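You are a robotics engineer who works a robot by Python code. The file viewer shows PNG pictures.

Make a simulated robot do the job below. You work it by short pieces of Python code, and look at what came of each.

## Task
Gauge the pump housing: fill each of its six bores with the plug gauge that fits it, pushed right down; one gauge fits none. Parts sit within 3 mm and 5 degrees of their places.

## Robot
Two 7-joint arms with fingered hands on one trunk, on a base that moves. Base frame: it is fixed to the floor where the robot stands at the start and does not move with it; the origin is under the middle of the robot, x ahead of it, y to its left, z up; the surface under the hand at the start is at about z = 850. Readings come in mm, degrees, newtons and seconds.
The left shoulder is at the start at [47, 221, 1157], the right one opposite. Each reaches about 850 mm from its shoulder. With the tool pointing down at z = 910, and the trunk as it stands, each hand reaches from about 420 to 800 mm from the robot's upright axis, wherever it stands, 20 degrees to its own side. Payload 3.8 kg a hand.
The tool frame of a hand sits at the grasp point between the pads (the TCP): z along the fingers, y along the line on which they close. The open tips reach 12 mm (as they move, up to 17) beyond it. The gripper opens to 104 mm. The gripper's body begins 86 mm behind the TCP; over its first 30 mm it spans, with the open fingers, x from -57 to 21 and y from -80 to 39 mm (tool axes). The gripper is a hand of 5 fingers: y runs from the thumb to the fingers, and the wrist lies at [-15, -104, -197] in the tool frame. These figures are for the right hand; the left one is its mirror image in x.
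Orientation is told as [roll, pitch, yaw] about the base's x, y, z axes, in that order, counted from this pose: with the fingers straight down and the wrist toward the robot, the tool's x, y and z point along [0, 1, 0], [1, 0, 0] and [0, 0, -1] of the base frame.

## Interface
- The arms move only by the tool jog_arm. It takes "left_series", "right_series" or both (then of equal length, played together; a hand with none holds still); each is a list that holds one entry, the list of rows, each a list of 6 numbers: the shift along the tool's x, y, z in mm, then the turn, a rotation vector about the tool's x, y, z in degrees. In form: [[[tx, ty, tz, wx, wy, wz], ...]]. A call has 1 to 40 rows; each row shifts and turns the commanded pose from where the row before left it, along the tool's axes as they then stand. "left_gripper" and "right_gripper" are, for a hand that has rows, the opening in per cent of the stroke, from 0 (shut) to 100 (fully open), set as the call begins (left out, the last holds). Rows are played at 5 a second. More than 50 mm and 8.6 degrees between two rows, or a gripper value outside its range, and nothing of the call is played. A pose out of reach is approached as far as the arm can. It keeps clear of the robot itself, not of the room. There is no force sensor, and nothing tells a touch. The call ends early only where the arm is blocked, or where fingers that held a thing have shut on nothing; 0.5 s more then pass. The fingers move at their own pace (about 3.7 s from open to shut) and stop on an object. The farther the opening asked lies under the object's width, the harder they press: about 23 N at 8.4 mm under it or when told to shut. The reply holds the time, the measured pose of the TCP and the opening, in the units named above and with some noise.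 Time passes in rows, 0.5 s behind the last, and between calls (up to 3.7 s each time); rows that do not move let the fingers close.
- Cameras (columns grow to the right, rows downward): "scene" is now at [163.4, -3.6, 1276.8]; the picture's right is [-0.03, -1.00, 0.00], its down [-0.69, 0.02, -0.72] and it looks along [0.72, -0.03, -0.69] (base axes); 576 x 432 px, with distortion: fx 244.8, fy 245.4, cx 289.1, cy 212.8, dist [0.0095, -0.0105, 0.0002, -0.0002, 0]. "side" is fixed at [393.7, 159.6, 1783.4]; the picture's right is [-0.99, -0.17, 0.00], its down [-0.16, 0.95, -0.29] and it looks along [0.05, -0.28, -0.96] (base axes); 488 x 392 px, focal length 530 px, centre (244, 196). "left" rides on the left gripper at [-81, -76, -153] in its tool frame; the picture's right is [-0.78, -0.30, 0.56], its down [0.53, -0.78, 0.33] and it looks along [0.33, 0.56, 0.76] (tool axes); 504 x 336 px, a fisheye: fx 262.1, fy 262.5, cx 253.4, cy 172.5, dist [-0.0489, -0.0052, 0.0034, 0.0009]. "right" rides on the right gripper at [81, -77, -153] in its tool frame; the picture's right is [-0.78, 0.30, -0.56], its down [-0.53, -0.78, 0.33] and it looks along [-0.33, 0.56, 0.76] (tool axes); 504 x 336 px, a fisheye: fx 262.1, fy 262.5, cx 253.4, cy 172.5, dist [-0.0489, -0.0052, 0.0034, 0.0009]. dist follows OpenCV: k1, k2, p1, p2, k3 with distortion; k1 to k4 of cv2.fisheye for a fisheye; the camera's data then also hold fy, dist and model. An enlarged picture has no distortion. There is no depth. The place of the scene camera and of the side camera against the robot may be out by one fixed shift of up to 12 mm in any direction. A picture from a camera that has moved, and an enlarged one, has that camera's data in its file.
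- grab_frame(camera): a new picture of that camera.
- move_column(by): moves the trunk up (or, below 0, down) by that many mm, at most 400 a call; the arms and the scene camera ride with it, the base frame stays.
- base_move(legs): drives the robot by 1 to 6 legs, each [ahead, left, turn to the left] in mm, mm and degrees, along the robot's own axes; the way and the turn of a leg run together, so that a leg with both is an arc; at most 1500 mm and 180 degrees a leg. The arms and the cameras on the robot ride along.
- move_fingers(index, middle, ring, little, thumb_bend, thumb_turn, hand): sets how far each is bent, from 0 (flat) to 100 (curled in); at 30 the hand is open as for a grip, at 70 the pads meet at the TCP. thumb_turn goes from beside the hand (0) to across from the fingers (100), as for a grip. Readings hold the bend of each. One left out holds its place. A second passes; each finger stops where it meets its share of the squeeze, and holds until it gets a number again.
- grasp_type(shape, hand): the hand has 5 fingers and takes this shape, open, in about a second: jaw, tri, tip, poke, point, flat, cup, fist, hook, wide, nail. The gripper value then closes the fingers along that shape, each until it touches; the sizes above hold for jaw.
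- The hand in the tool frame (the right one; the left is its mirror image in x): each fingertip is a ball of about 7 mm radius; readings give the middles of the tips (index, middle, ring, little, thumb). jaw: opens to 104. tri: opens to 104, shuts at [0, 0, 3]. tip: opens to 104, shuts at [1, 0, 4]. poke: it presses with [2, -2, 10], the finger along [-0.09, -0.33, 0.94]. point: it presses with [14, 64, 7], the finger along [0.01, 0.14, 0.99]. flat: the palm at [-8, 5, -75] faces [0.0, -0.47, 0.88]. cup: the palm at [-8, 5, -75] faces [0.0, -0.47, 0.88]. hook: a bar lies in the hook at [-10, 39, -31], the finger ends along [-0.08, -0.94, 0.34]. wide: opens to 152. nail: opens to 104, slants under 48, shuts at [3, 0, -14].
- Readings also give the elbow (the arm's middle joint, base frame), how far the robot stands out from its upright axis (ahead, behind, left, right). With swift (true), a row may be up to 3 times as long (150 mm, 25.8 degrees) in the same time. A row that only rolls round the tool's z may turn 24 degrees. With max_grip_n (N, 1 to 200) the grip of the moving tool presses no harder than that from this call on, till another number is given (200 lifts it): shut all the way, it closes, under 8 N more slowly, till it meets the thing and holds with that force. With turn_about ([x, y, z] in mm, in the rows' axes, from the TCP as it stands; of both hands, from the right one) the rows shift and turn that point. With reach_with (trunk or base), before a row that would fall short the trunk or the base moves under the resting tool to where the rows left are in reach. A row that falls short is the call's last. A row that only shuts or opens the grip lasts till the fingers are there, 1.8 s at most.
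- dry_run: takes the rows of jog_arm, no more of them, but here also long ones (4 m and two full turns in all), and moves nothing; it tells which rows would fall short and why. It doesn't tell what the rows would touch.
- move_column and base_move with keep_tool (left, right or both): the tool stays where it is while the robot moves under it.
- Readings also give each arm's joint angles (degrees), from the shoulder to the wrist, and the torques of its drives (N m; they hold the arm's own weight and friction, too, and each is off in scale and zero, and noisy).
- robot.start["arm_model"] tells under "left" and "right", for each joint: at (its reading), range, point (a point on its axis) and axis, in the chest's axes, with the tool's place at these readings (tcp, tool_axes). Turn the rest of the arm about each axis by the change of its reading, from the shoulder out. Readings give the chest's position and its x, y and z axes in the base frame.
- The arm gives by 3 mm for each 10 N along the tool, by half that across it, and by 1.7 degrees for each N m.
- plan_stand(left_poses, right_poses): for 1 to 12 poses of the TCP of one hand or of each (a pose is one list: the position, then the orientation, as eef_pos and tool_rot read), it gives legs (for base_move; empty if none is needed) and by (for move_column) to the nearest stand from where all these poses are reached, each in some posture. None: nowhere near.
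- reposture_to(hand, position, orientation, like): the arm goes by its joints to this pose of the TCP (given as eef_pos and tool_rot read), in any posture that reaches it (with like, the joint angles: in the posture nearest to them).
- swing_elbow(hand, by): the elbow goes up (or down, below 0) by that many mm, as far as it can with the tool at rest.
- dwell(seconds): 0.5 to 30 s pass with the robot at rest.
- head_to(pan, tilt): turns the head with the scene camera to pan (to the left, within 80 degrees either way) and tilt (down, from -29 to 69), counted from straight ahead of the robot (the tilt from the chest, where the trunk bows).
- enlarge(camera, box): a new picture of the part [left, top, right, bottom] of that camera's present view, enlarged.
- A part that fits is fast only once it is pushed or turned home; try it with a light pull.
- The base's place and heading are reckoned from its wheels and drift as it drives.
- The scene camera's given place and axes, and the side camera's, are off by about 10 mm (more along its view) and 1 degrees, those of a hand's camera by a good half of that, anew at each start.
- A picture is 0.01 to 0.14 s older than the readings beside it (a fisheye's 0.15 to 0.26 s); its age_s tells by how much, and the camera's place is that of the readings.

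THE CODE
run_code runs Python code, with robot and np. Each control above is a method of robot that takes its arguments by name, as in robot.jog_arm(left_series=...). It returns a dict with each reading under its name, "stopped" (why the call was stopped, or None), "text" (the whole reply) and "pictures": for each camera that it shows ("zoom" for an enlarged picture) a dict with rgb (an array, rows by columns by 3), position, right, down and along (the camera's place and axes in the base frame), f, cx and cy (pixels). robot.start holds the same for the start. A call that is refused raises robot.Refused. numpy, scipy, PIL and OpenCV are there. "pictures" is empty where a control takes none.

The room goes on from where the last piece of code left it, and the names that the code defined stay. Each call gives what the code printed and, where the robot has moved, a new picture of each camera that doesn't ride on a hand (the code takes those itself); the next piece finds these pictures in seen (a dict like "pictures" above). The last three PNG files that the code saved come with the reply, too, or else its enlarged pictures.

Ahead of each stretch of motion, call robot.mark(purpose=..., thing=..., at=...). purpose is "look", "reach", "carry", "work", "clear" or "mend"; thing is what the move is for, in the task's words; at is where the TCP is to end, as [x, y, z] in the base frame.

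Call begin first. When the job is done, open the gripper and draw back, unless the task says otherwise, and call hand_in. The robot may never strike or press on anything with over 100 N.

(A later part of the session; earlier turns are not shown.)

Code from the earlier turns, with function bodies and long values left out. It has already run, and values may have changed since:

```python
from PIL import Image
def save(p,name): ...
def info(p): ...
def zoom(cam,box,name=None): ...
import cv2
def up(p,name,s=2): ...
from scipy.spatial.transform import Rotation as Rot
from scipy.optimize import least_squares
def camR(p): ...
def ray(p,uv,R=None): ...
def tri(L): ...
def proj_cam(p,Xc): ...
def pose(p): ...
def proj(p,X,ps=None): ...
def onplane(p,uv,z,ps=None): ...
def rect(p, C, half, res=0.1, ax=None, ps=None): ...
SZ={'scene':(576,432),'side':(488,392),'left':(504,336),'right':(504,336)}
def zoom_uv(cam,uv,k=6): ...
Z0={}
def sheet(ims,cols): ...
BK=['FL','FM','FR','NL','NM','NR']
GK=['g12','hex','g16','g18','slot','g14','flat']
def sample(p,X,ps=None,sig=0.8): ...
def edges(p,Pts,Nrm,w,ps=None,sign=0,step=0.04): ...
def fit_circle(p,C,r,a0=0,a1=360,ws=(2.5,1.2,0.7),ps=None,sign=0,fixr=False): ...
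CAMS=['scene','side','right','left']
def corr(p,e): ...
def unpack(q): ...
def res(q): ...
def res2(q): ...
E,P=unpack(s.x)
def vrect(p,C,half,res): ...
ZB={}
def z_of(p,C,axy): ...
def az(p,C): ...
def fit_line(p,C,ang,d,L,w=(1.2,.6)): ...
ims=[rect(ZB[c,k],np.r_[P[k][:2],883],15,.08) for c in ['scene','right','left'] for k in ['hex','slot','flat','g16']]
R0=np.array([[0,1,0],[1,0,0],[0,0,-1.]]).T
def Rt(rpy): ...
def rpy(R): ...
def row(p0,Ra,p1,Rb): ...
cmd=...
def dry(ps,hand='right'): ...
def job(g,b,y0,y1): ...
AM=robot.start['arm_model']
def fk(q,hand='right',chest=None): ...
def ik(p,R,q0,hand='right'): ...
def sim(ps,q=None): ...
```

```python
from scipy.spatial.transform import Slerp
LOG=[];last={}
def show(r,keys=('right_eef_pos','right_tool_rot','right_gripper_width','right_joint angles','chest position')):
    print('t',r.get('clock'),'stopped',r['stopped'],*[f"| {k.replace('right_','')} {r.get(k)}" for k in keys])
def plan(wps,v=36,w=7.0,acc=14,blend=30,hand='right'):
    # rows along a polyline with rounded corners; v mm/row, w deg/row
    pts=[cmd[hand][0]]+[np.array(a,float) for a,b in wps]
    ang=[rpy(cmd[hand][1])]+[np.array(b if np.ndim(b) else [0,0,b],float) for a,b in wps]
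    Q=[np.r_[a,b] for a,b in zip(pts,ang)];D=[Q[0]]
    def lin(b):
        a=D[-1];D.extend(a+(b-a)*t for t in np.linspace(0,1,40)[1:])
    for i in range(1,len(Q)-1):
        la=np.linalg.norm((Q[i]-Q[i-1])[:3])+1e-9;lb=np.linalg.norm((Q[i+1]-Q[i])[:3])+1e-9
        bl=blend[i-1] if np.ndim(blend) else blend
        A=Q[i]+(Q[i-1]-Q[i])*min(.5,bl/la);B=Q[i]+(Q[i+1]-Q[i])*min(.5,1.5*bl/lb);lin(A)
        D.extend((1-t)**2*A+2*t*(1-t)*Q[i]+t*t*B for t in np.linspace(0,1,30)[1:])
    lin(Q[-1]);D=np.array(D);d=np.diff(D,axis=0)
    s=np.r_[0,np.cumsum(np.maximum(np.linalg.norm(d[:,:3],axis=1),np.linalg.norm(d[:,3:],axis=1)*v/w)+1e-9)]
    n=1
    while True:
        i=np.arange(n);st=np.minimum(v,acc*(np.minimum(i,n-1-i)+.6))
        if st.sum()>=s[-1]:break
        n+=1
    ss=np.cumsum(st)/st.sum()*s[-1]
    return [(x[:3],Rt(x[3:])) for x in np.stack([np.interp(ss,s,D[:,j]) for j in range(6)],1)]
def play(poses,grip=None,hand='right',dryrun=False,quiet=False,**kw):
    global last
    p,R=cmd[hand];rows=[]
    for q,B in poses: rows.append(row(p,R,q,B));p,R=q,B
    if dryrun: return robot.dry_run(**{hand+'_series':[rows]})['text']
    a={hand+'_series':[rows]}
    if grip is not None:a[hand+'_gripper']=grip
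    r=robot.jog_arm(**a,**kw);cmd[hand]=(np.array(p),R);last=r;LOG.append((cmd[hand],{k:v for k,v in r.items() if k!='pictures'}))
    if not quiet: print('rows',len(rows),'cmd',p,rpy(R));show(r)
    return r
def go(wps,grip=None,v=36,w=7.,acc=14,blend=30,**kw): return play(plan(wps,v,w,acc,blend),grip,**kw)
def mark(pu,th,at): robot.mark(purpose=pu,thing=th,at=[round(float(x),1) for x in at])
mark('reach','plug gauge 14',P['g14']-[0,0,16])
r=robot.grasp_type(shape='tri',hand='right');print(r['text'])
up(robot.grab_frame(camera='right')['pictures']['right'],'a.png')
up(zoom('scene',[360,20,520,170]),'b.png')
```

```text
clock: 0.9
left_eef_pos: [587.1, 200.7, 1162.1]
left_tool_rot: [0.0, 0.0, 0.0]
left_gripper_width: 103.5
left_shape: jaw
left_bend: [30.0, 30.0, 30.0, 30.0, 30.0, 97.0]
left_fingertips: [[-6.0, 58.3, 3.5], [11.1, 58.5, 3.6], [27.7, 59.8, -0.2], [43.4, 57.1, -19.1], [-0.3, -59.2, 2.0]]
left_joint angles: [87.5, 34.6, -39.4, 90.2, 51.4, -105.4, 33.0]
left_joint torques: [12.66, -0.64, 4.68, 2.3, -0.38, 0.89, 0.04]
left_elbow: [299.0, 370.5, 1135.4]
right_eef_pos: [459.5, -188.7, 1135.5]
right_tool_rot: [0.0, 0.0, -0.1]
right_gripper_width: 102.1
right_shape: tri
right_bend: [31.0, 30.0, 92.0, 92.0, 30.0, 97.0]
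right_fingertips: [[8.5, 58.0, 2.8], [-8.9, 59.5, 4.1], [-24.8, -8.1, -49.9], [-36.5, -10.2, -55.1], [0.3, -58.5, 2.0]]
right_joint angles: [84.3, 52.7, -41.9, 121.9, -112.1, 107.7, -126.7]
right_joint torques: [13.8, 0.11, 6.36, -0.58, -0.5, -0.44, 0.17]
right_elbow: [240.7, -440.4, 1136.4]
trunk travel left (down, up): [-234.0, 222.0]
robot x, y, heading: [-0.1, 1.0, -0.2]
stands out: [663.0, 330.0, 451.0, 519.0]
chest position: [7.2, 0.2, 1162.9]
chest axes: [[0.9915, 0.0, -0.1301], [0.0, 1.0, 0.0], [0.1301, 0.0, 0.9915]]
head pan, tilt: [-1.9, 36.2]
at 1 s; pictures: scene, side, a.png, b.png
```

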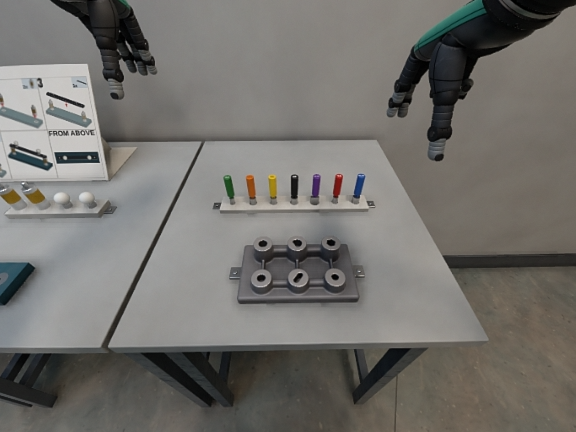

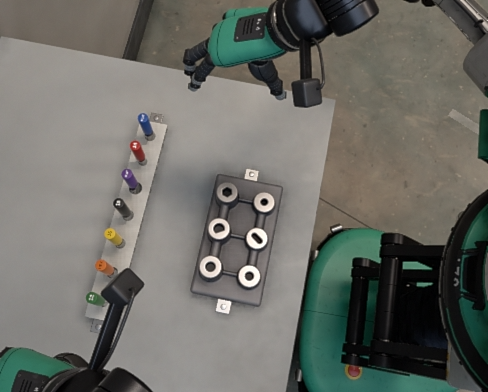

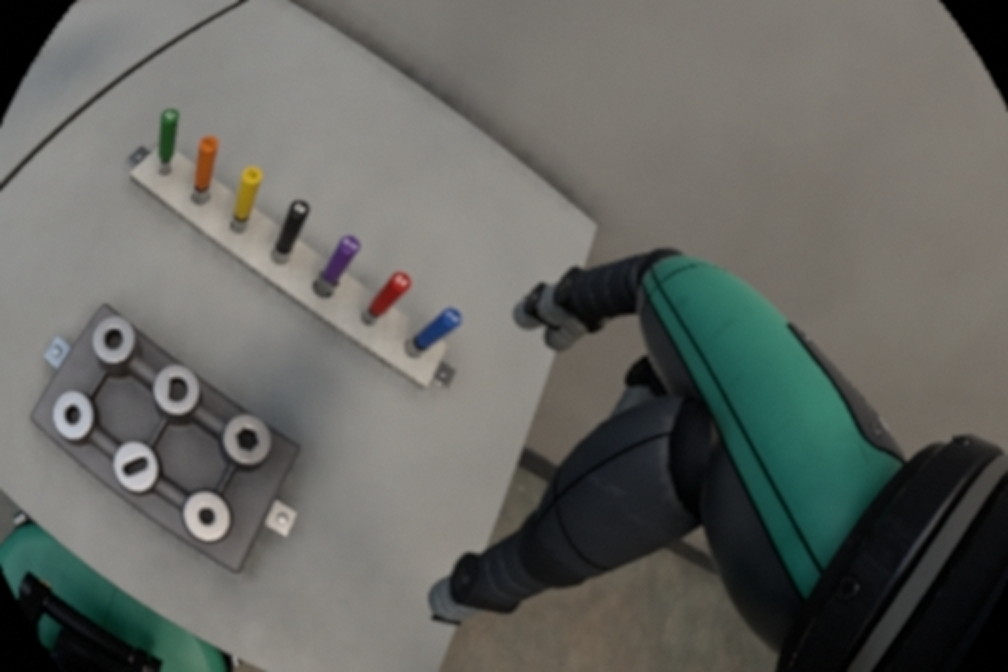

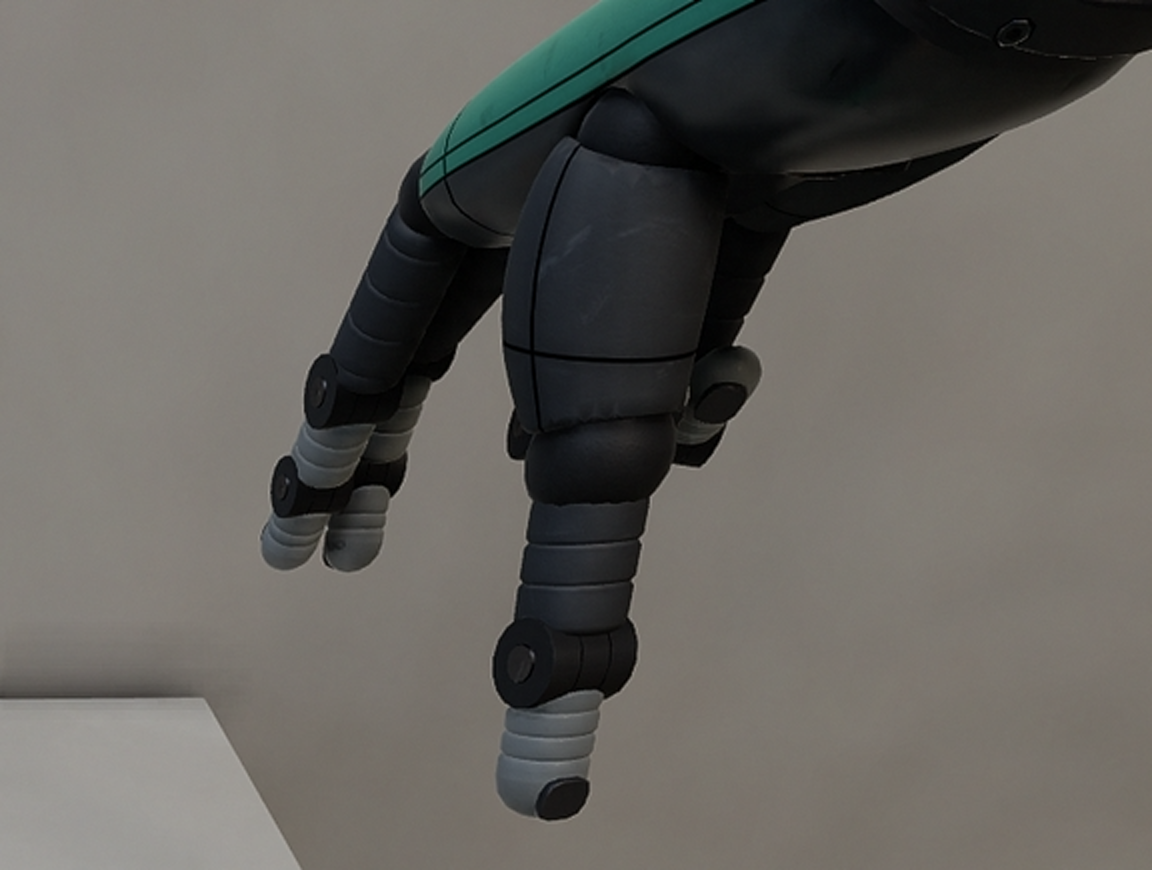

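```python
G=P['g14']
mark('reach','plug gauge 14',G-[0,0,18])
go([(G+[0,0,75],0),(G+[0,0,30],0)],grip=45)
print(last['right_fingertips'],last['chest axes'])
pr=robot.grab_frame(camera='right')['pictures']['right'];up(pr,'a.png');print(info(pr))
for i in range(4):
    r=robot.grab_frame(camera='right');print(r.get('right_eef_pos'),r.get('right_tool_rot'),r['pictures']['right']['position'],r['pictures']['right']['along'],r.get('clock'))
```

```text
rows 10 cmd [ 629.56 -151.67  975.27] [0. 0. 0.]
t 4.0 stopped None | eef_pos [628.5, -152.2, 973.7] | tool_rot [0.0, 0.0, -0.1] | gripper_width 45.6 | joint angles [78.4, 37.7, -61.9, 90.1, -131.9, 79.5, -134.7] | chest position [7.1, 0.5, 1163.2]
[[8.9, 29.7, 3.7], [-8.8, 31.2, 4.1], [-24.6, -6.9, -56.2], [-36.3, -7.7, -61.8], [0.1, -31.1, 2.7]] [[0.9916, 0.0, -0.1294], [0.0, 1.0, 0.0], [0.1294, 0.0, 0.9916]]
{'position': array([ 554.1,  -72. , 1126. ]), 'right': array([ 0.3 , -0.78,  0.56]), 'down': array([-0.78, -0.53, -0.33]), 'along': array([ 0.56, -0.33, -0.76]), 'f': 262.1, 'cx': 253.4, 'cy': 172.5, 'fy': 262.5, 'dist': array([-0.05, -0.01,  0.  ,  0.  ]), 'model': 'fisheye', 'age_s': 0.207}
None None [ 554.1  -72.  1126. ] [ 0.56 -0.33 -0.76] None
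None None [ 554.1  -72.  1126. ] [ 0.56 -0.33 -0.76] None
None None [ 554.1  -72.  1126. ] [ 0.56 -0.33 -0.76] None
None None [ 554.1  -72.  1126. ] [ 0.56 -0.33 -0.76] None
at 4 s; pictures: scene, side, a.png
```

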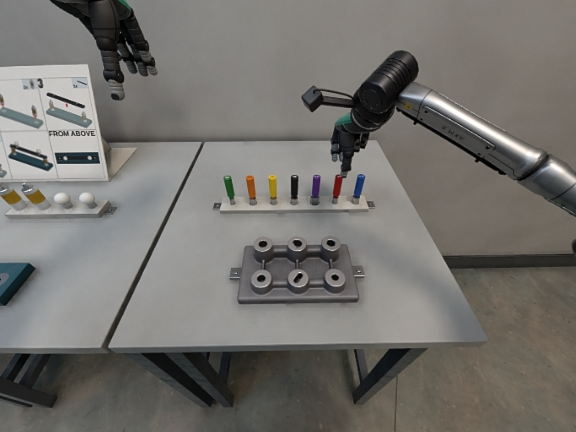

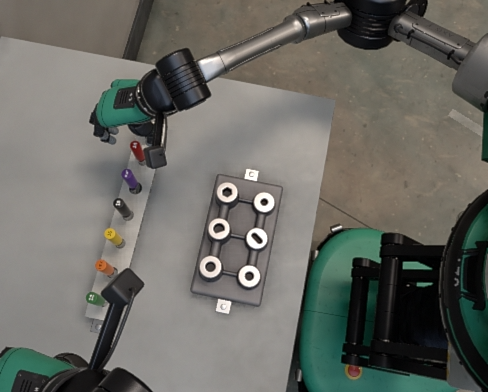

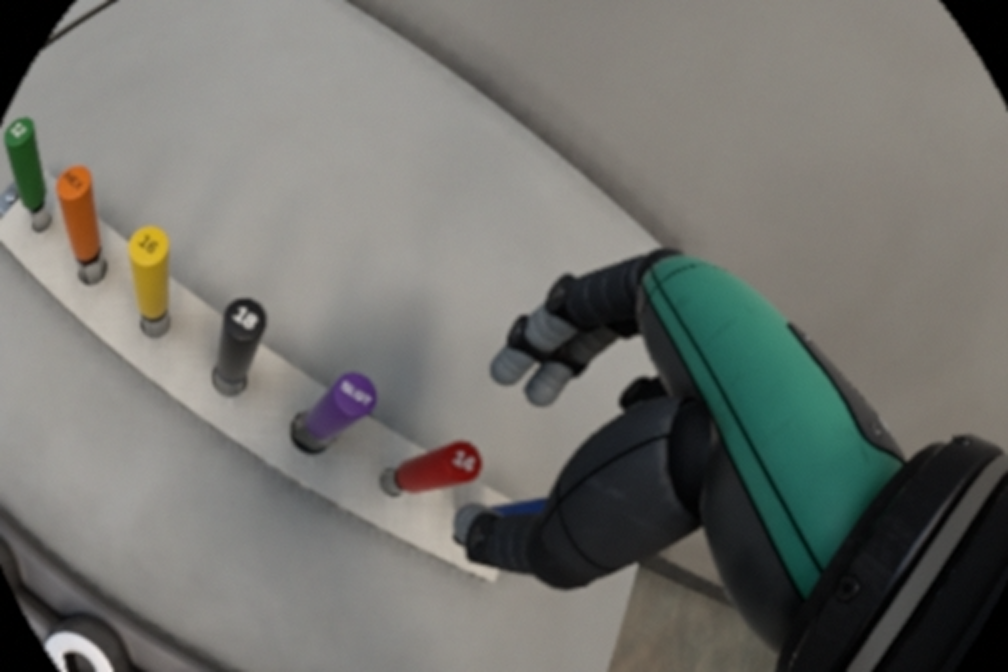

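```python
FEAT={k:dict(C=P[k].copy(),r=17.85,kind='boss') for k in BK}
FEAT.update({k:dict(C=P[k].copy(),r=8.85,kind='top') for k in GK})
print([(c,k,round(fit_circle(Z0[c,k],P[k],8.85,az(Z0[c,k],P[k])-88,az(Z0[c,k],P[k])+89,ws=(.8,))[1],2)) for c in CAMS for k in ['g16','slot']])
CUR={}
def frame(cam):
    p=robot.grab_frame(camera=cam)['pictures'][cam];p['cpose']=corr(p,E[cam]);CUR[cam]=p;return p
def zat(cam,X,half=None):
    p=CUR[cam];uv=proj(p,X)[0];k=6 if cam in('scene','side') else 10
    if half:
        d=np.linalg.norm(X-pose(p)[0]);k=min(k,SZ[cam][1 if cam in('scene','side') else 0]/(2*half*p['f']/d))
    z=zoom_uv(cam,uv,k);z['cpose']=p['cpose'];return z
def register(cam,keys,pri=(2,.15),verbose=True,w0=3):
    p=frame(cam);zs={k:zat(cam,FEAT[k]['C'],FEAT[k]['r']+8) for k in keys};o0,Ra=p['cpose']
    ps=lambda e:(o0+e[:3],Rot.from_rotvec(np.radians(e[3:])).as_matrix()@Ra)
    for ws in [(w0,1.5,.8),(.8,.6)]:
        ob=[]
        for k,z in zs.items():
            F=FEAT[k];a=az(z,F['C']);rg=(0,360) if F['kind']=='boss' else (a-88,a+89)
            try:C,r,e,fr=fit_circle(z,F['C'],F['r'],*rg,ws=ws)
            except Exception as ex: continue
            if e<.25 and abs(r-F['r'])<.6 and fr>.5: ob.append((k,z,proj(z,C)[0]))
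        def f(e):
            o,R=ps(e);return np.r_[np.concatenate([np.cross(FEAT[k]['C']-o,ray(z,uv,R)) for k,z,uv in ob])/.1,e[:3]/pri[0],e[3:]/pri[1]]
        s=least_squares(f,np.zeros(6),loss='soft_l1',f_scale=2)
        p['cpose']=ps(s.x)
        for z in zs.values():z['cpose']=p['cpose']
    if verbose:print(cam,'reg',s.x,{k:round(float(np.linalg.norm(x))*.1,2) for (k,_,_),x in zip(ob,s.fun[:-6].reshape(-1,3))})
    return p
register('scene',BK+['g12','hex','g16','g18','slot','flat']);register('right',['g12','hex','g16','g18','slot','g14']);register('side',BK+['hex','g16','g18','slot','g14']);register('left',['FL','NL','g12','hex','g16','g18','slot'])
def tcp(): return np.array(last['right_eef_pos']),Rt(last['right_tool_rot'])
def tips(): 
    p,R=tcp();return p+np.array(last['right_fingertips'])[[0,1,4]]@R.T
def draw(z,curves,s=2,col=(0,255,0)):
    im=cv2.resize(np.asarray(z['rgb']).astype(np.uint8),None,fx=s,fy=s,interpolation=cv2.INTER_CUBIC)
    for c in curves:
        for u in proj(z,c)*s-.5: cv2.circle(im,(int(round(u[0])),int(round(u[1]))),1,col,-1)
    return im
def ring(C,n,r,m=40):
    n=n/np.linalg.norm(n);a=np.cross(n,[0,1,.01]);a/=np.linalg.norm(a);b=np.cross(n,a);t=np.linspace(0,2*np.pi,m,endpoint=False)
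    return C+r*(np.cos(t)[:,None]*a+np.sin(t)[:,None]*b)
def mosaic(ims,name,cols=2):
    h=max(i.shape[0] for i in ims);w=max(i.shape[1] for i in ims)
    Image.fromarray(sheet([np.pad(i,((0,h-i.shape[0]),(0,w-i.shape[1]),(0,0))) for i in ims],cols)).save(name)
ZT={c:zat(c,tcp()[0]-[0,0,10],45) for c in ['scene','right','side']}
for c,n in zip(ZT,'abc'):
    z=ZT[c];Image.fromarray(draw(z,[ring(t,t-pose(z)[0],7) for t in tips()])).save(n+'.png')
```

```text
[('scene', 'g16', np.float64(8.72)), ('scene', 'slot', np.float64(8.71)), ('side', 'g16', np.float64(8.85)), ('side', 'slot', np.float64(8.92)), ('right', 'g16', np.float64(8.82)), ('right', 'slot', np.float64(8.88)), ('left', 'g16', np.float64(8.89)), ('left', 'slot', np.float64(8.89))]
scene reg [ 0.19  0.06  0.35  0.    0.04 -0.01] {'FL': 0.04, 'FM': 0.11, 'FR': 0.12, 'NL': 0.04, 'NM': 0.07, 'NR': 0.01, 'g12': 0.1, 'hex': 0.11, 'g16': 0.08, 'g18': 0.06, 'slot': 0.1, 'flat': 0.05}
right reg [ 0.73 -0.29  0.72  0.09 -0.02  0.01] {'g12': 0.01, 'hex': 0.04, 'g16': 0.03, 'g18': 0.01, 'slot': 0.05, 'g14': 0.04}
side reg [-0.71 -0.49 -0.17  0.03 -0.05  0.01] {'FL': 0.06, 'FM': 0.05, 'FR': 0.14, 'NL': 0.08, 'NM': 0.05, 'NR': 0.08, 'hex': 0.05, 'g16': 0.04, 'g18': 0.04, 'slot': 0.05, 'g14': 0.03}
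left reg [ 0.04 -0.01 -0.    0.   -0.01  0.  ] {'FL': 0.05, 'NL': 0.03, 'g12': 0.02, 'hex': 0.07, 'g16': 0.07, 'g18': 0.04, 'slot': 0.03}
at 4 s; pictures: a.png, b.png, c.png
```

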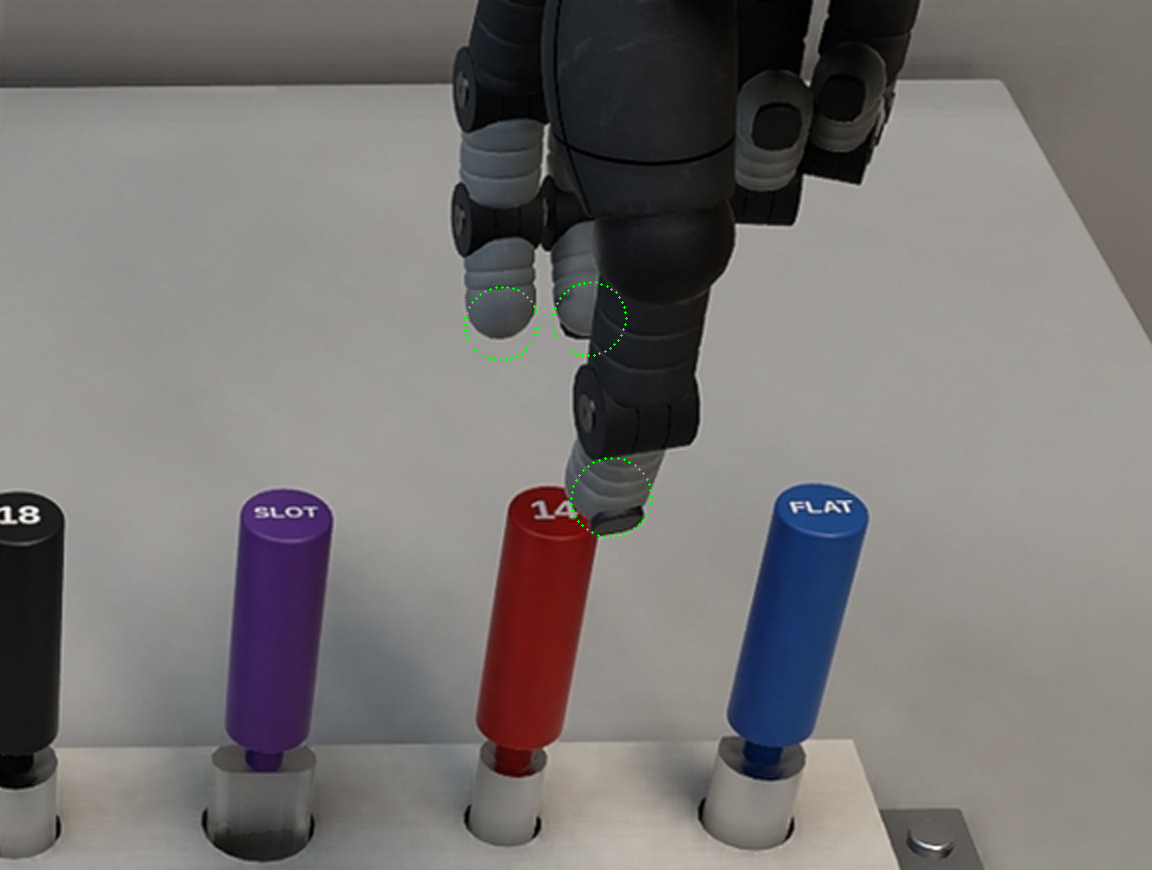

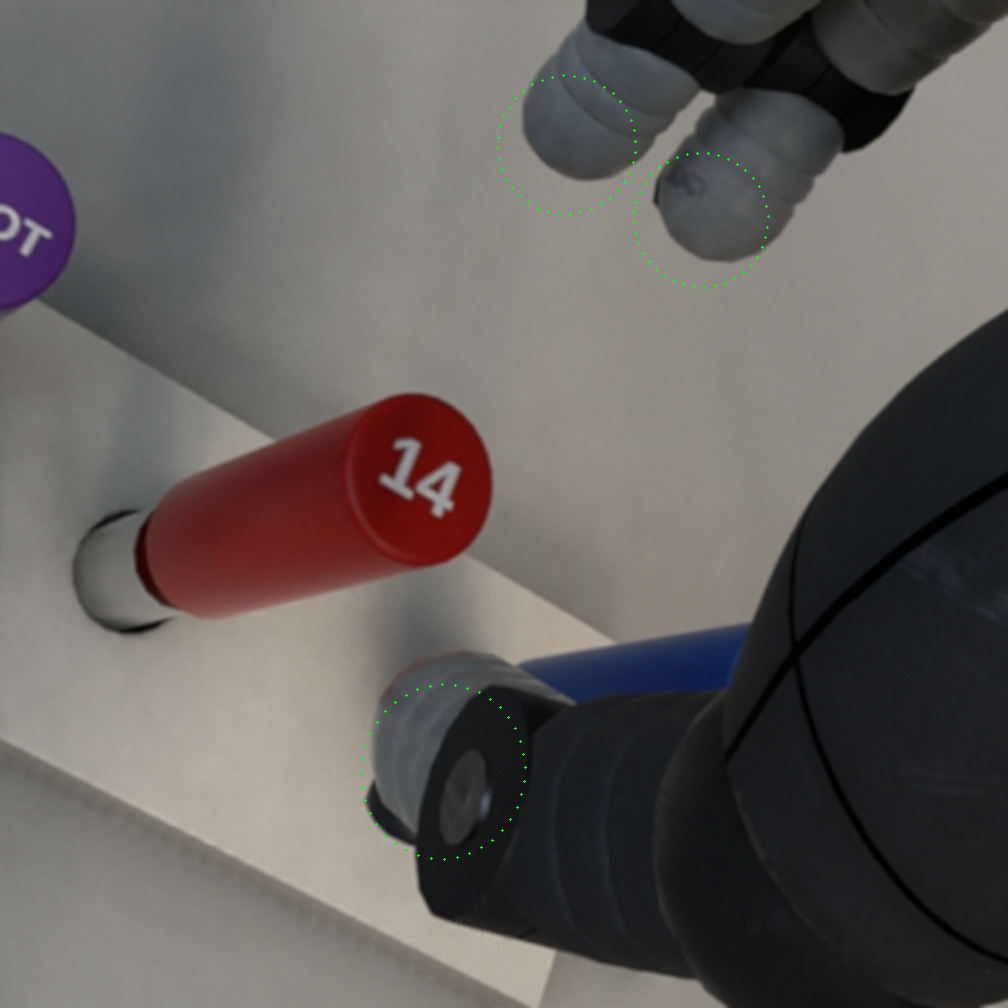

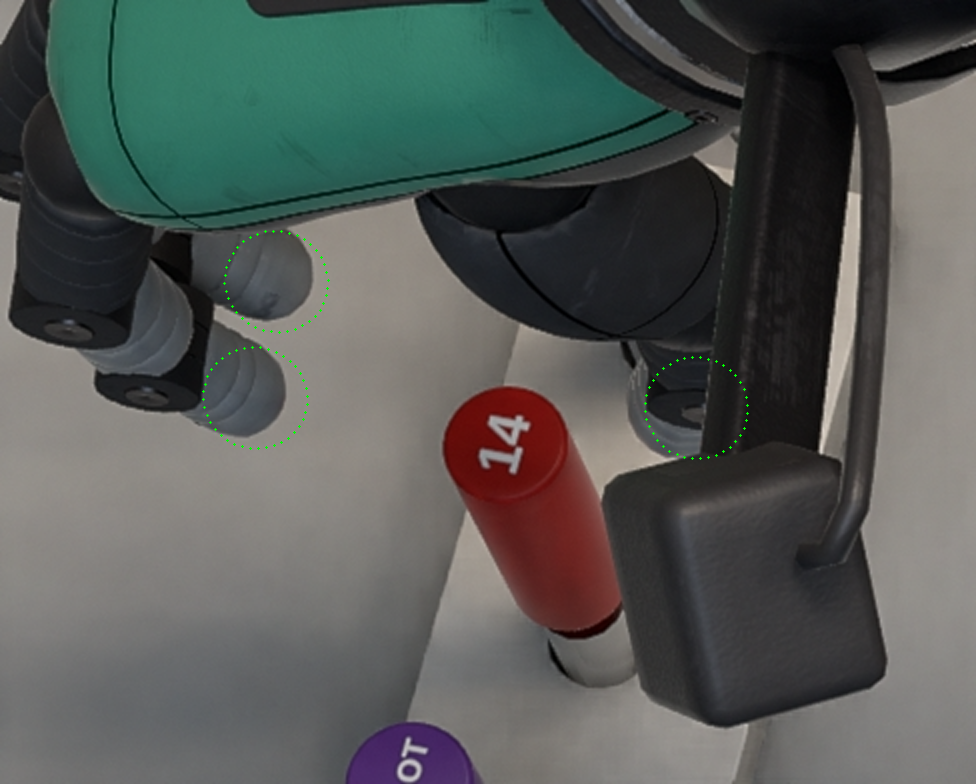

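```python
T=tips()
for i,o in enumerate([dict(scene=(500,304),right=(585,118),side=(238,390)),dict(scene=(587,301),right=(722,198),side=(265,273)),dict(scene=(605,484),right=(465,742),side=(680,403))]):
    X,e=tri([(pose(ZT[c])[0],ray(ZT[c],np.array(uv)/2,pose(ZT[c])[1])) for c,uv in o.items()]);print(X-T[i],np.array(e))
```

```text
[1.61 0.53 3.43] [0.11 0.16 0.07]
[0.84 0.68 3.81] [0.27 0.31 0.27]
[2.2  0.39 1.75] [0.59 0.55 0.2 ]
at 4 s; pictures: none, as the robot has not moved
```

```python
OFF=np.array([1.5,.5,3.])
for o in [dict(scene=(588,412),right=(463,797)),dict(scene=(460,217),side=(143,393))]:
    X,e=tri([(pose(ZT[c])[0],ray(ZT[c],np.array(uv)/2,pose(ZT[c])[1])) for c,uv in o.items()]);print((X-OFF-tcp()[0])@tcp()[1],np.array(e))
sag=tcp()[0]-cmd['right'][0]
go([(G-[0,0,15]-OFF-sag,0)],grip=32,v=20,acc=10)
print(last['right_fingertips'])
register('scene',BK+['g12','hex','g16','g18','slot']);register('right',['hex','g16','g18','slot']);register('side',BK+['hex','g16','g18','slot'])
ZT={c:zat(c,G-[0,0,35],45) for c in ['scene','right','side']}
mosaic([draw(z,[ring(t+OFF,t-pose(z)[0],6.5) for t in tips()],s=1) for z in ZT.values()],'a.png',3)
```

```text
[  8.85 -39.65 -17.18] [0.21 0.21]
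[ 17.1   37.36 -11.62] [0.05 0.05]
rows 5 cmd [ 629.12 -151.64  928.85] [0. 0. 0.]
t 5.5 stopped None | eef_pos [628.6, -151.9, 927.6] | tool_rot [0.0, 0.1, -0.1] | gripper_width 32.3 | joint angles [74.6, 38.2, -64.1, 89.8, -134.7, 74.7, -133.0] | chest position [7.1, 0.5, 1163.2]
[[7.5, 23.8, 3.9], [-9.0, 23.1, 4.4], [-24.9, -6.7, -55.0], [-37.1, -7.8, -62.2], [-0.1, -24.8, 2.4]]
scene reg [ 0.15 -0.04  0.46  0.01  0.05 -0.01] {'FL': 0.03, 'FM': 0.11, 'FR': 0.11, 'NL': 0.05, 'NM': 0.07, 'NR': 0.01, 'g12': 0.1, 'hex': 0.13, 'g16': 0.09, 'g18': 0.08, 'slot': 0.05}
right reg [ 0.85  0.52  2.81  0.08 -0.03  0.  ] {'hex': 0.05, 'g16': 0.06, 'g18': 0.01, 'slot': 0.01}
side reg [-0.7  -0.62 -0.12  0.04 -0.05  0.01] {'FL': 0.06, 'FM': 0.05, 'FR': 0.14, 'NL': 0.08, 'NM': 0.06, 'NR': 0.09, 'hex': 0.05, 'g16': 0.02, 'g18': 0.05, 'slot': 0.05}
at 5 s; pictures: scene, side, a.png
```

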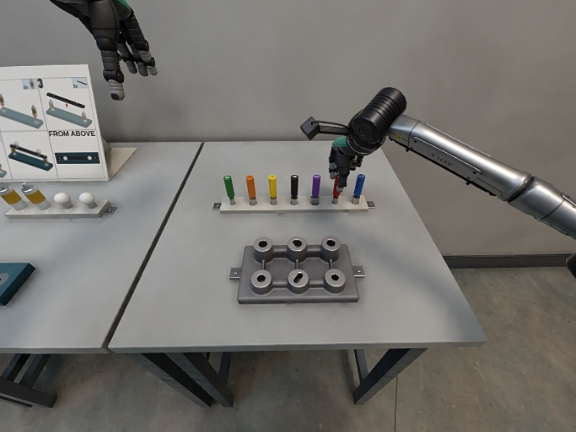

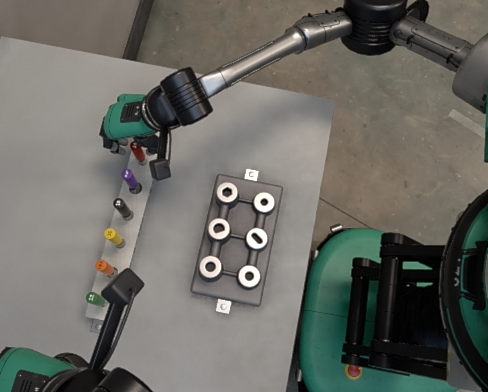

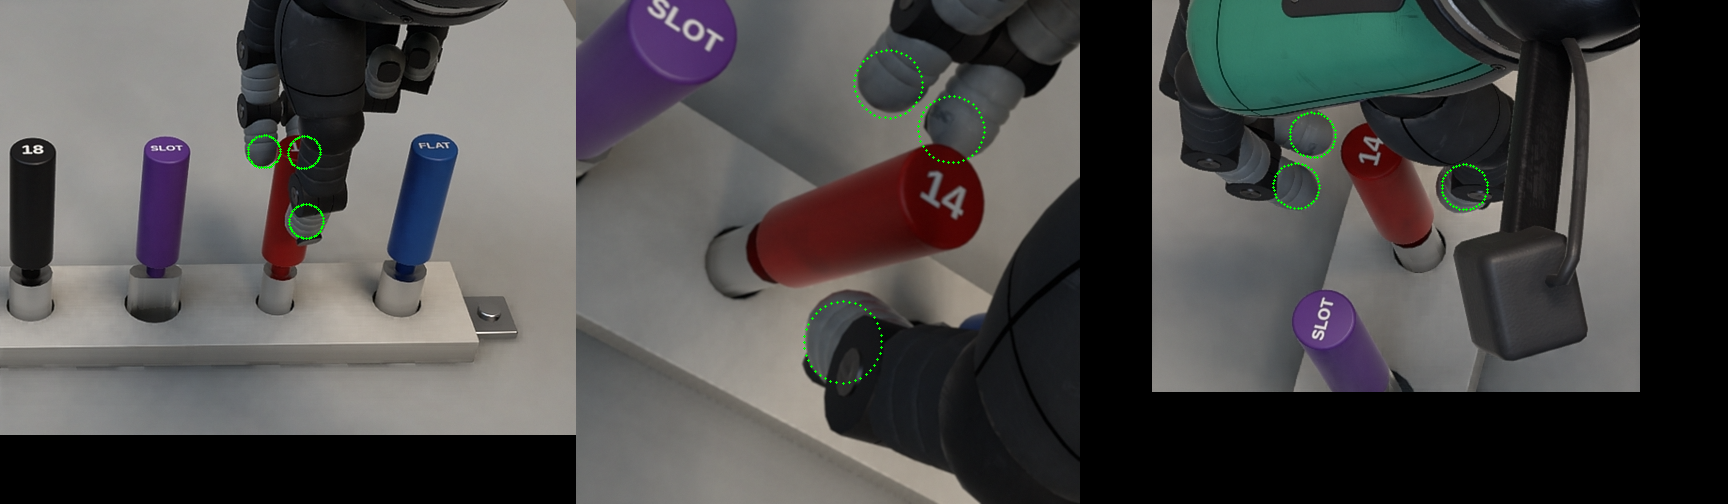

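```python
register('right',['hex','g16','g18','slot'])
p,R=cmd['right'];q=p+[-1.2,.3,0]
play([(q,R)]*5,grip=0)
print(last['right_fingertips'],last['right_bend'])
register('scene',BK+['g12','hex','g16','g18','slot']);register('right',['hex','g16','g18','slot']);register('side',BK+['hex','g16','g18','slot'])
ZT={c:zat(c,G-[0,0,35],45) for c in ['scene','right','side']}
mosaic([draw(z,[ring(G,np.array([0,0,1.]),8.85),ring(G-[0,0,52],np.array([0,0,1.]),8.85)],s=1) for z in ZT.values()],'a.png',3)
```

```text
right reg [ 0.85  0.55  2.81  0.07 -0.03  0.  ] {'hex': 0.04, 'g16': 0.04, 'g18': 0.01, 'slot': 0.0}
rows 5 cmd [ 627.92 -151.34  928.85] [0. 0. 0.]
t 6.9 stopped None | eef_pos [627.4, -151.9, 928.8] | tool_rot [0.0, 0.0, -0.1] | gripper_width 9.4 | joint angles [74.4, 38.4, -64.1, 90.3, -134.8, 74.8, -132.8] | chest position [7.2, 0.5, 1163.2]
[[8.8, 9.1, 3.9], [-9.8, 11.1, 3.7], [-25.0, -6.9, -57.9], [-35.9, -7.0, -65.2], [-0.4, -11.8, 2.4]] [68.0, 67.0, 97.0, 98.0, 66.0, 100.0]
scene reg [ 0.21 -0.12  0.51  0.02  0.05 -0.01] {'FL': 0.04, 'FM': 0.11, 'FR': 0.11, 'NL': 0.03, 'NM': 0.06, 'NR': 0.02, 'g12': 0.1, 'hex': 0.14, 'g16': 0.07, 'g18': 0.05, 'slot': 0.07}
right reg [ 1.    0.8   0.92  0.07 -0.02 -0.03] {'hex': 0.03, 'g16': 0.03, 'g18': 0.01, 'slot': 0.01}
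side reg [-0.66 -0.56 -0.09  0.04 -0.05  0.01] {'FL': 0.06, 'FM': 0.05, 'FR': 0.14, 'NL': 0.07, 'NM': 0.05, 'NR': 0.09, 'hex': 0.04, 'g16': 0.02, 'g18': 0.05, 'slot': 0.05}
at 7 s; pictures: scene, side, a.png
```

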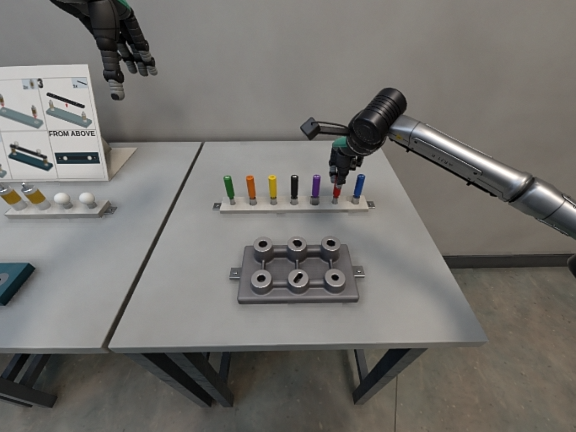

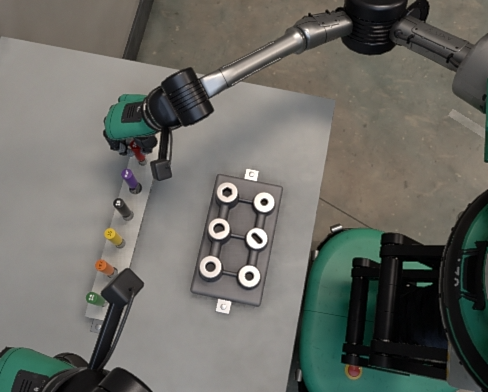

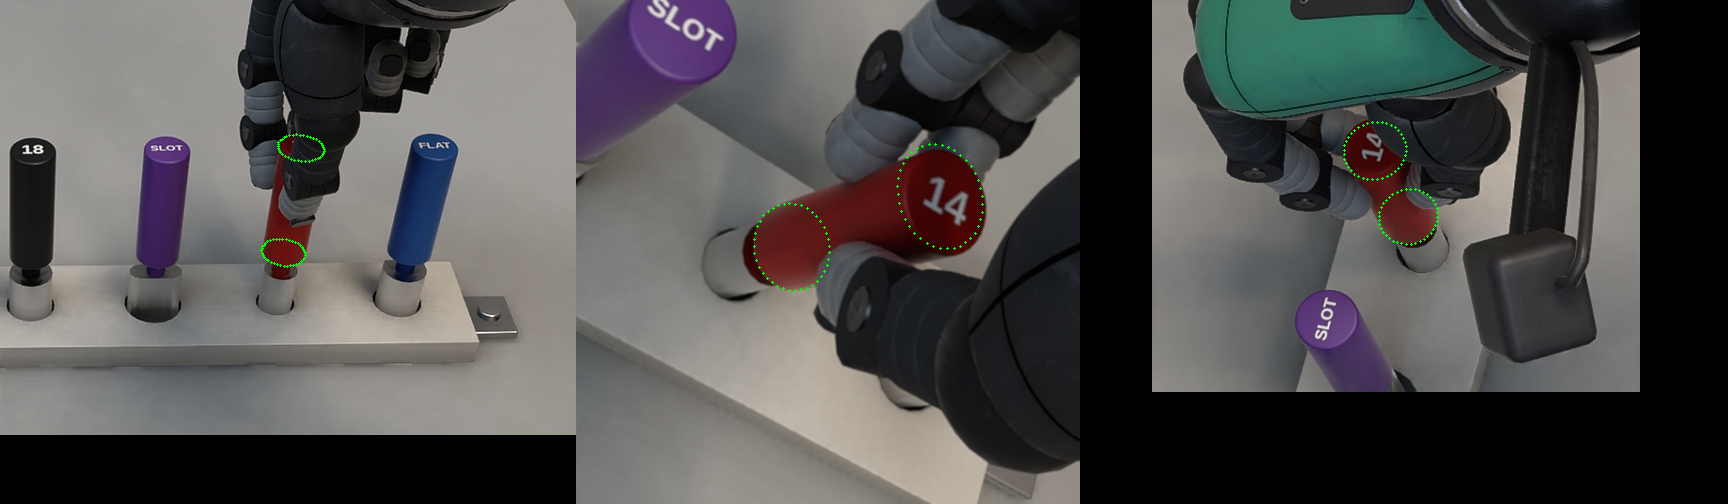

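```python
B=P['NL']
p,R=cmd['right']
H=B+[0,0,78+10]-OFF+[.3,.3,1]
mark('carry','plug gauge 14',B+[0,0,58]-OFF)
ps=plan([(p+[0,0,80],0),(np.r_[H[:2],p[2]+80],0),(H,0)],v=32,acc=9,blend=[35,25]);ps.append(ps[-1])
print(play(ps,dryrun=True))
play(ps)
print(last['right_fingertips'],last['right_joint torques'])
for c in CAMS: frame(c)
up(CUR['right'],'b.png')
ZT={c:zat(c,B+[0,0,40],55) for c in CAMS}
mosaic([draw(z,[],s=1) for z in ZT.values()],'a.png',2)
```

```text
every row is in reach
right fingertips at the last pose, as now bent (base frame): [[409.0, 33.0, 973.0], [411.0, 14.0, 973.0], [393.0, -1.0, 1035.0], [393.0, -12.0, 1042.0], [388.0, 24.0, 975.0]]
rows 17 cmd [400.86  25.17 977.54] [0. 0. 0.]
t 10.6 stopped None | eef_pos [402.6, 24.5, 977.9] | tool_rot [0.0, 0.0, -0.1] | gripper_width 8.1 | joint angles [94.2, 24.9, -83.9, 125.2, -126.7, 100.5, -85.2] | chest position [7.4, -0.3, 1161.6]
[[8.8, 9.1, 3.9], [-10.0, 12.3, 2.9], [-24.4, -4.5, -64.8], [-36.7, -5.7, -70.7], [-0.4, -11.8, 2.4]] [14.36, -0.59, 7.94, 0.21, -0.68, 0.01, 0.13]
at 11 s; pictures: scene, side, b.png, a.png
```

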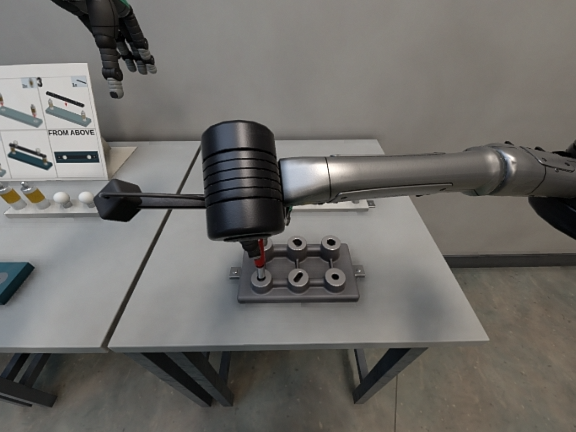

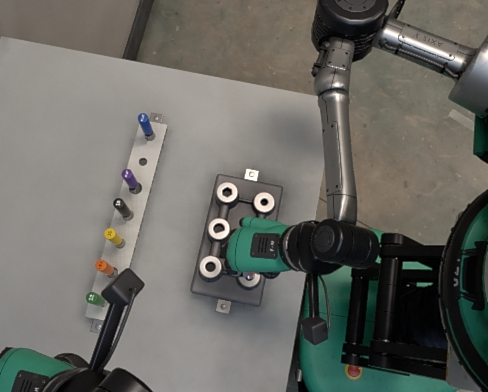

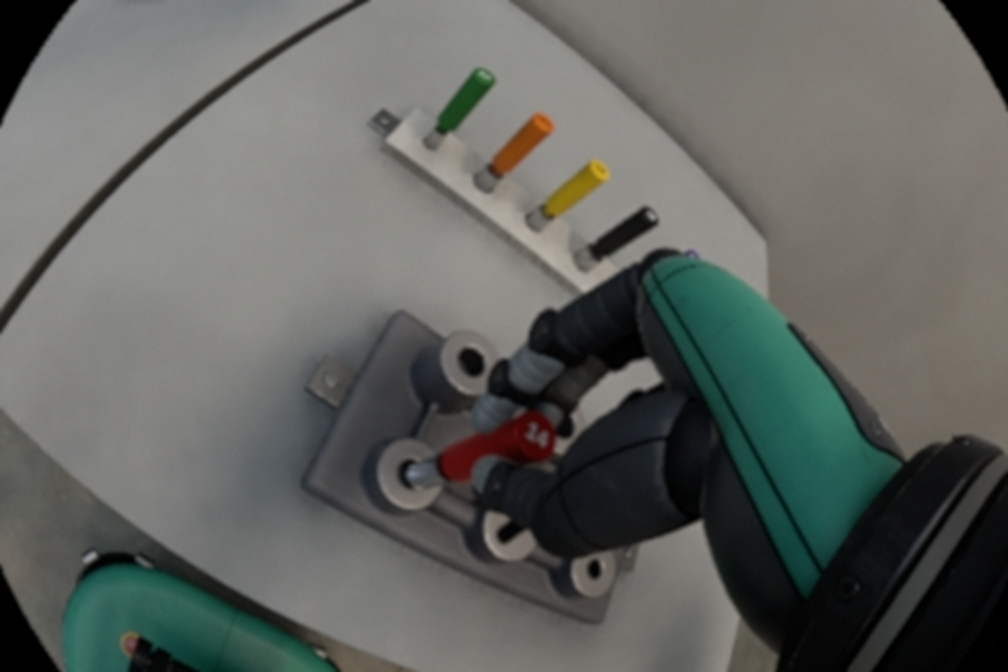

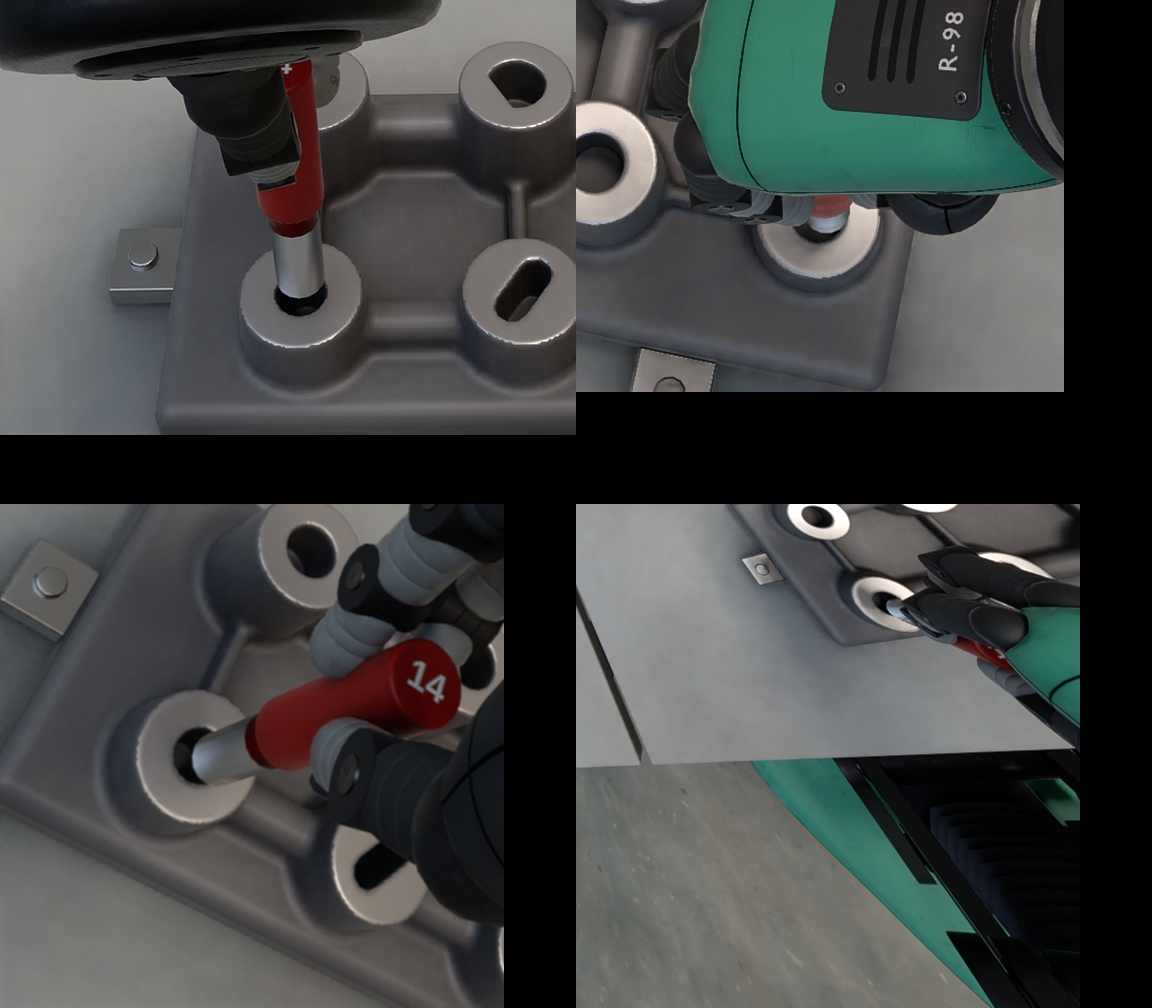

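```python
def section(k):
    a=np.radians(np.arange(0,360,3.));c=np.stack([np.cos(a),np.sin(a)],1)
    if k[0]=='g': return c*int(k[1:])/2
    if k=='hex': return c*(7.5/np.cos((a+np.pi/6)%(np.pi/3)-np.pi/6))[:,None]
    if k=='flat': return c*np.minimum(9,np.where(c[:,0]>.05,5.5/np.maximum(c[:,0],.05),9))[:,None]
    if k=='slot':
        r=np.where(np.abs(c[:,1])*4.5<=6.5*np.abs(c[:,0]),4.5/np.maximum(np.abs(c[:,0]),1e-6),6.5*np.abs(c[:,1])+np.sqrt(np.maximum(0,4.5**2-(6.5*c[:,0])**2)))
        return c*r[:,None]
LP=30.
def gR(q): return Rot.from_rotvec(np.radians([q[3],q[4],0])).as_matrix()@Rot.from_euler('z',q[5],degrees=True).as_matrix()
def gmodel(k,q,o,minz=-1e9):
    # q = tip xyz, tilt about x, y, spin.  returns local points, local tangents, part tags
    R=gR(q);ol=R.T@(o-q[:3]);out=[]
    for sec,s0,s1,tag in [(section(k),0,LP,'p'),(section('g18'),LP+8,LP+62,'h')]:
        T=np.roll(sec,-1,0)-np.roll(sec,1,0);T/=np.linalg.norm(T,axis=1)[:,None];N=np.stack([T[:,1],-T[:,0]],1)
        v=ol[:2]-sec;v/=np.linalg.norm(v,axis=1)[:,None];f=(N*v).sum(1)
        u=-ol[:2]/np.linalg.norm(ol[:2]);cr=-(u[0]*v[:,1]-u[1]*v[:,0])
        for i in (cr.argmax(),cr.argmin()):
            for s in np.arange(s0+2,s1-1.5,1.): out.append((np.r_[sec[i],s],np.array([0,0,1.]),np.r_[sec[i]/np.linalg.norm(sec[i]),0],tag+'s'))
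        for i in range(0,len(sec),2):
            if tag=='p':
                if f[i]>.15: out.append((np.r_[sec[i],s0],np.r_[T[i],0],np.r_[N[i],0],'pb'));out.append((np.r_[sec[i],s1],np.r_[T[i],0],np.r_[N[i],0],'pt'))
            else:
                if f[i]>.15: out.append((np.r_[sec[i]*.975,s0+.3],np.r_[T[i],0],np.r_[N[i],0],'hb'))
                if f[i]<-.15: out.append((np.r_[sec[i]*.975,s1-.5],np.r_[T[i],0],np.r_[N[i],0],'ht'))
    out=[x for x in out if (R@x[0]+q[:3])[2]>minz]
    return [np.array([x[j] for x in out]) for j in range(4)]
def sat(c): return (c.max(-1)-c.min(-1))/(c.max(-1)+8)
def fit_gauge(k,q,ZS,ws=(3,2,1.2,.7,.5),minz=-1e9,spin_sd=3.,name='a.png',s=2):
    q=np.array(q,float);q0=q.copy()
    for it,w in enumerate(ws):
        ob=[]
        for z in ZS:
            o=pose(z)[0];Pl,Tl,Nl,tg=gmodel(k,q,o,minz);R=gR(q);X=Pl@R.T+q[:3];T=Tl@R.T
            n=np.cross(X-o,T);n/=np.linalg.norm(n,axis=1)[:,None];n*=np.sign((n*(Nl@R.T)).sum(1))[:,None]
            Ee,ok,st=edges(z,X,n,w)
            ci=np.nan_to_num(sample(z,Ee-.7*n));co=np.nan_to_num(sample(z,Ee+.7*n));ish=np.char.startswith(tg,'h')
            ok&=np.where(ish,(sat(ci)>.4)&((sat(co)<.3)|(tg=='hb')),(tg=='pt')|((sat(ci)<.3)&(sat(co)<.4)))&(st>25)
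            if it<1: ok&=(tg!='hb')&(tg!='pt')
            ob.append((z,o,Pl[ok],Tl[ok],Ee[ok],tg[ok],n[ok]))
        def f(q):
            R=gR(q);r=[]
            for z,o,Pl,Tl,Ee,tg,n in ob:
                X=Pl@R.T+q[:3];m=np.cross(Ee-o,Tl@R.T);m/=np.linalg.norm(m,axis=1)[:,None];m*=np.sign((m*n).sum(1))[:,None];r.append(((Ee-X)*m).sum(1))
            return np.r_[np.concatenate(r),(q-q0)/[30,30,30,30,30,spin_sd*10 if k[0]!='g' else .01]]
        sol=least_squares(f,q,loss='cauchy',f_scale=max(.12,w/5));q=sol.x
    i=0;ims=[]
    for z,o,Pl,Tl,Ee,tg,n in ob:
        r=sol.fun[i:i+len(tg)];i+=len(tg)
        print('  ',{str(t):(int((tg==t).sum()),round(float(np.median(r[tg==t])),2),round(float(np.median(np.abs(r[tg==t]))),2)) for t in sorted(set(tg))})
        ims.append(draw(z,[gmodel(k,q,o,minz)[0]@gR(q).T+q[:3]]+EXTRA,s=s))
    if name: mosaic(ims,name,2)
    return q
register('scene',['FM','FR','NL','NM','NR']);register('right',['NL','FL','NR','g12','hex','g16','g18'])
ZS=[zat('scene',B+[0,0,45],45),zat('right',B+[0,0,55],38)]
EXTRA=[ring(B,np.array([0,0,1.]),7.7),ring(B,np.array([0,0,1.]),17.85)]
q=fit_gauge('g14',np.r_[tcp()[0]+OFF-[0,0,78],0,0,0],ZS);print(q,q[:3]-B,q[:3]-tcp()[0]-OFF)
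```

```text
scene reg [-0.2   0.52  0.   -0.06 -0.02 -0.02] {'FM': 0.07, 'FR': 0.09, 'NL': 0.04, 'NM': 0.09, 'NR': 0.04}
right reg [-0.11 -1.08  0.27  0.17 -0.14  0.06] {'NL': 0.04, 'FL': 0.06, 'NR': 0.09, 'g12': 0.09, 'hex': 0.03, 'g16': 0.04, 'g18': 0.09}
   {'hb': (26, -0.27, 0.28), 'hs': (54, 0.08, 0.11), 'pb': (26, -0.32, 0.32), 'ps': (44, -0.06, 0.11), 'pt': (26, -0.08, 0.09)}
   {'hb': (26, 0.02, 0.03), 'hs': (47, -0.06, 0.1), 'ht': (29, -0.1, 0.1), 'pb': (25, 0.07, 0.07), 'ps': (42, -0.02, 0.06), 'pt': (26, 0.13, 0.13)}
[399.7   24.31 902.98   0.3    1.32   0.  ] [-2.36 -1.06 11.43] [ -4.4   -0.69 -77.92]
at 11 s; pictures: none, as the robot has not moved
```

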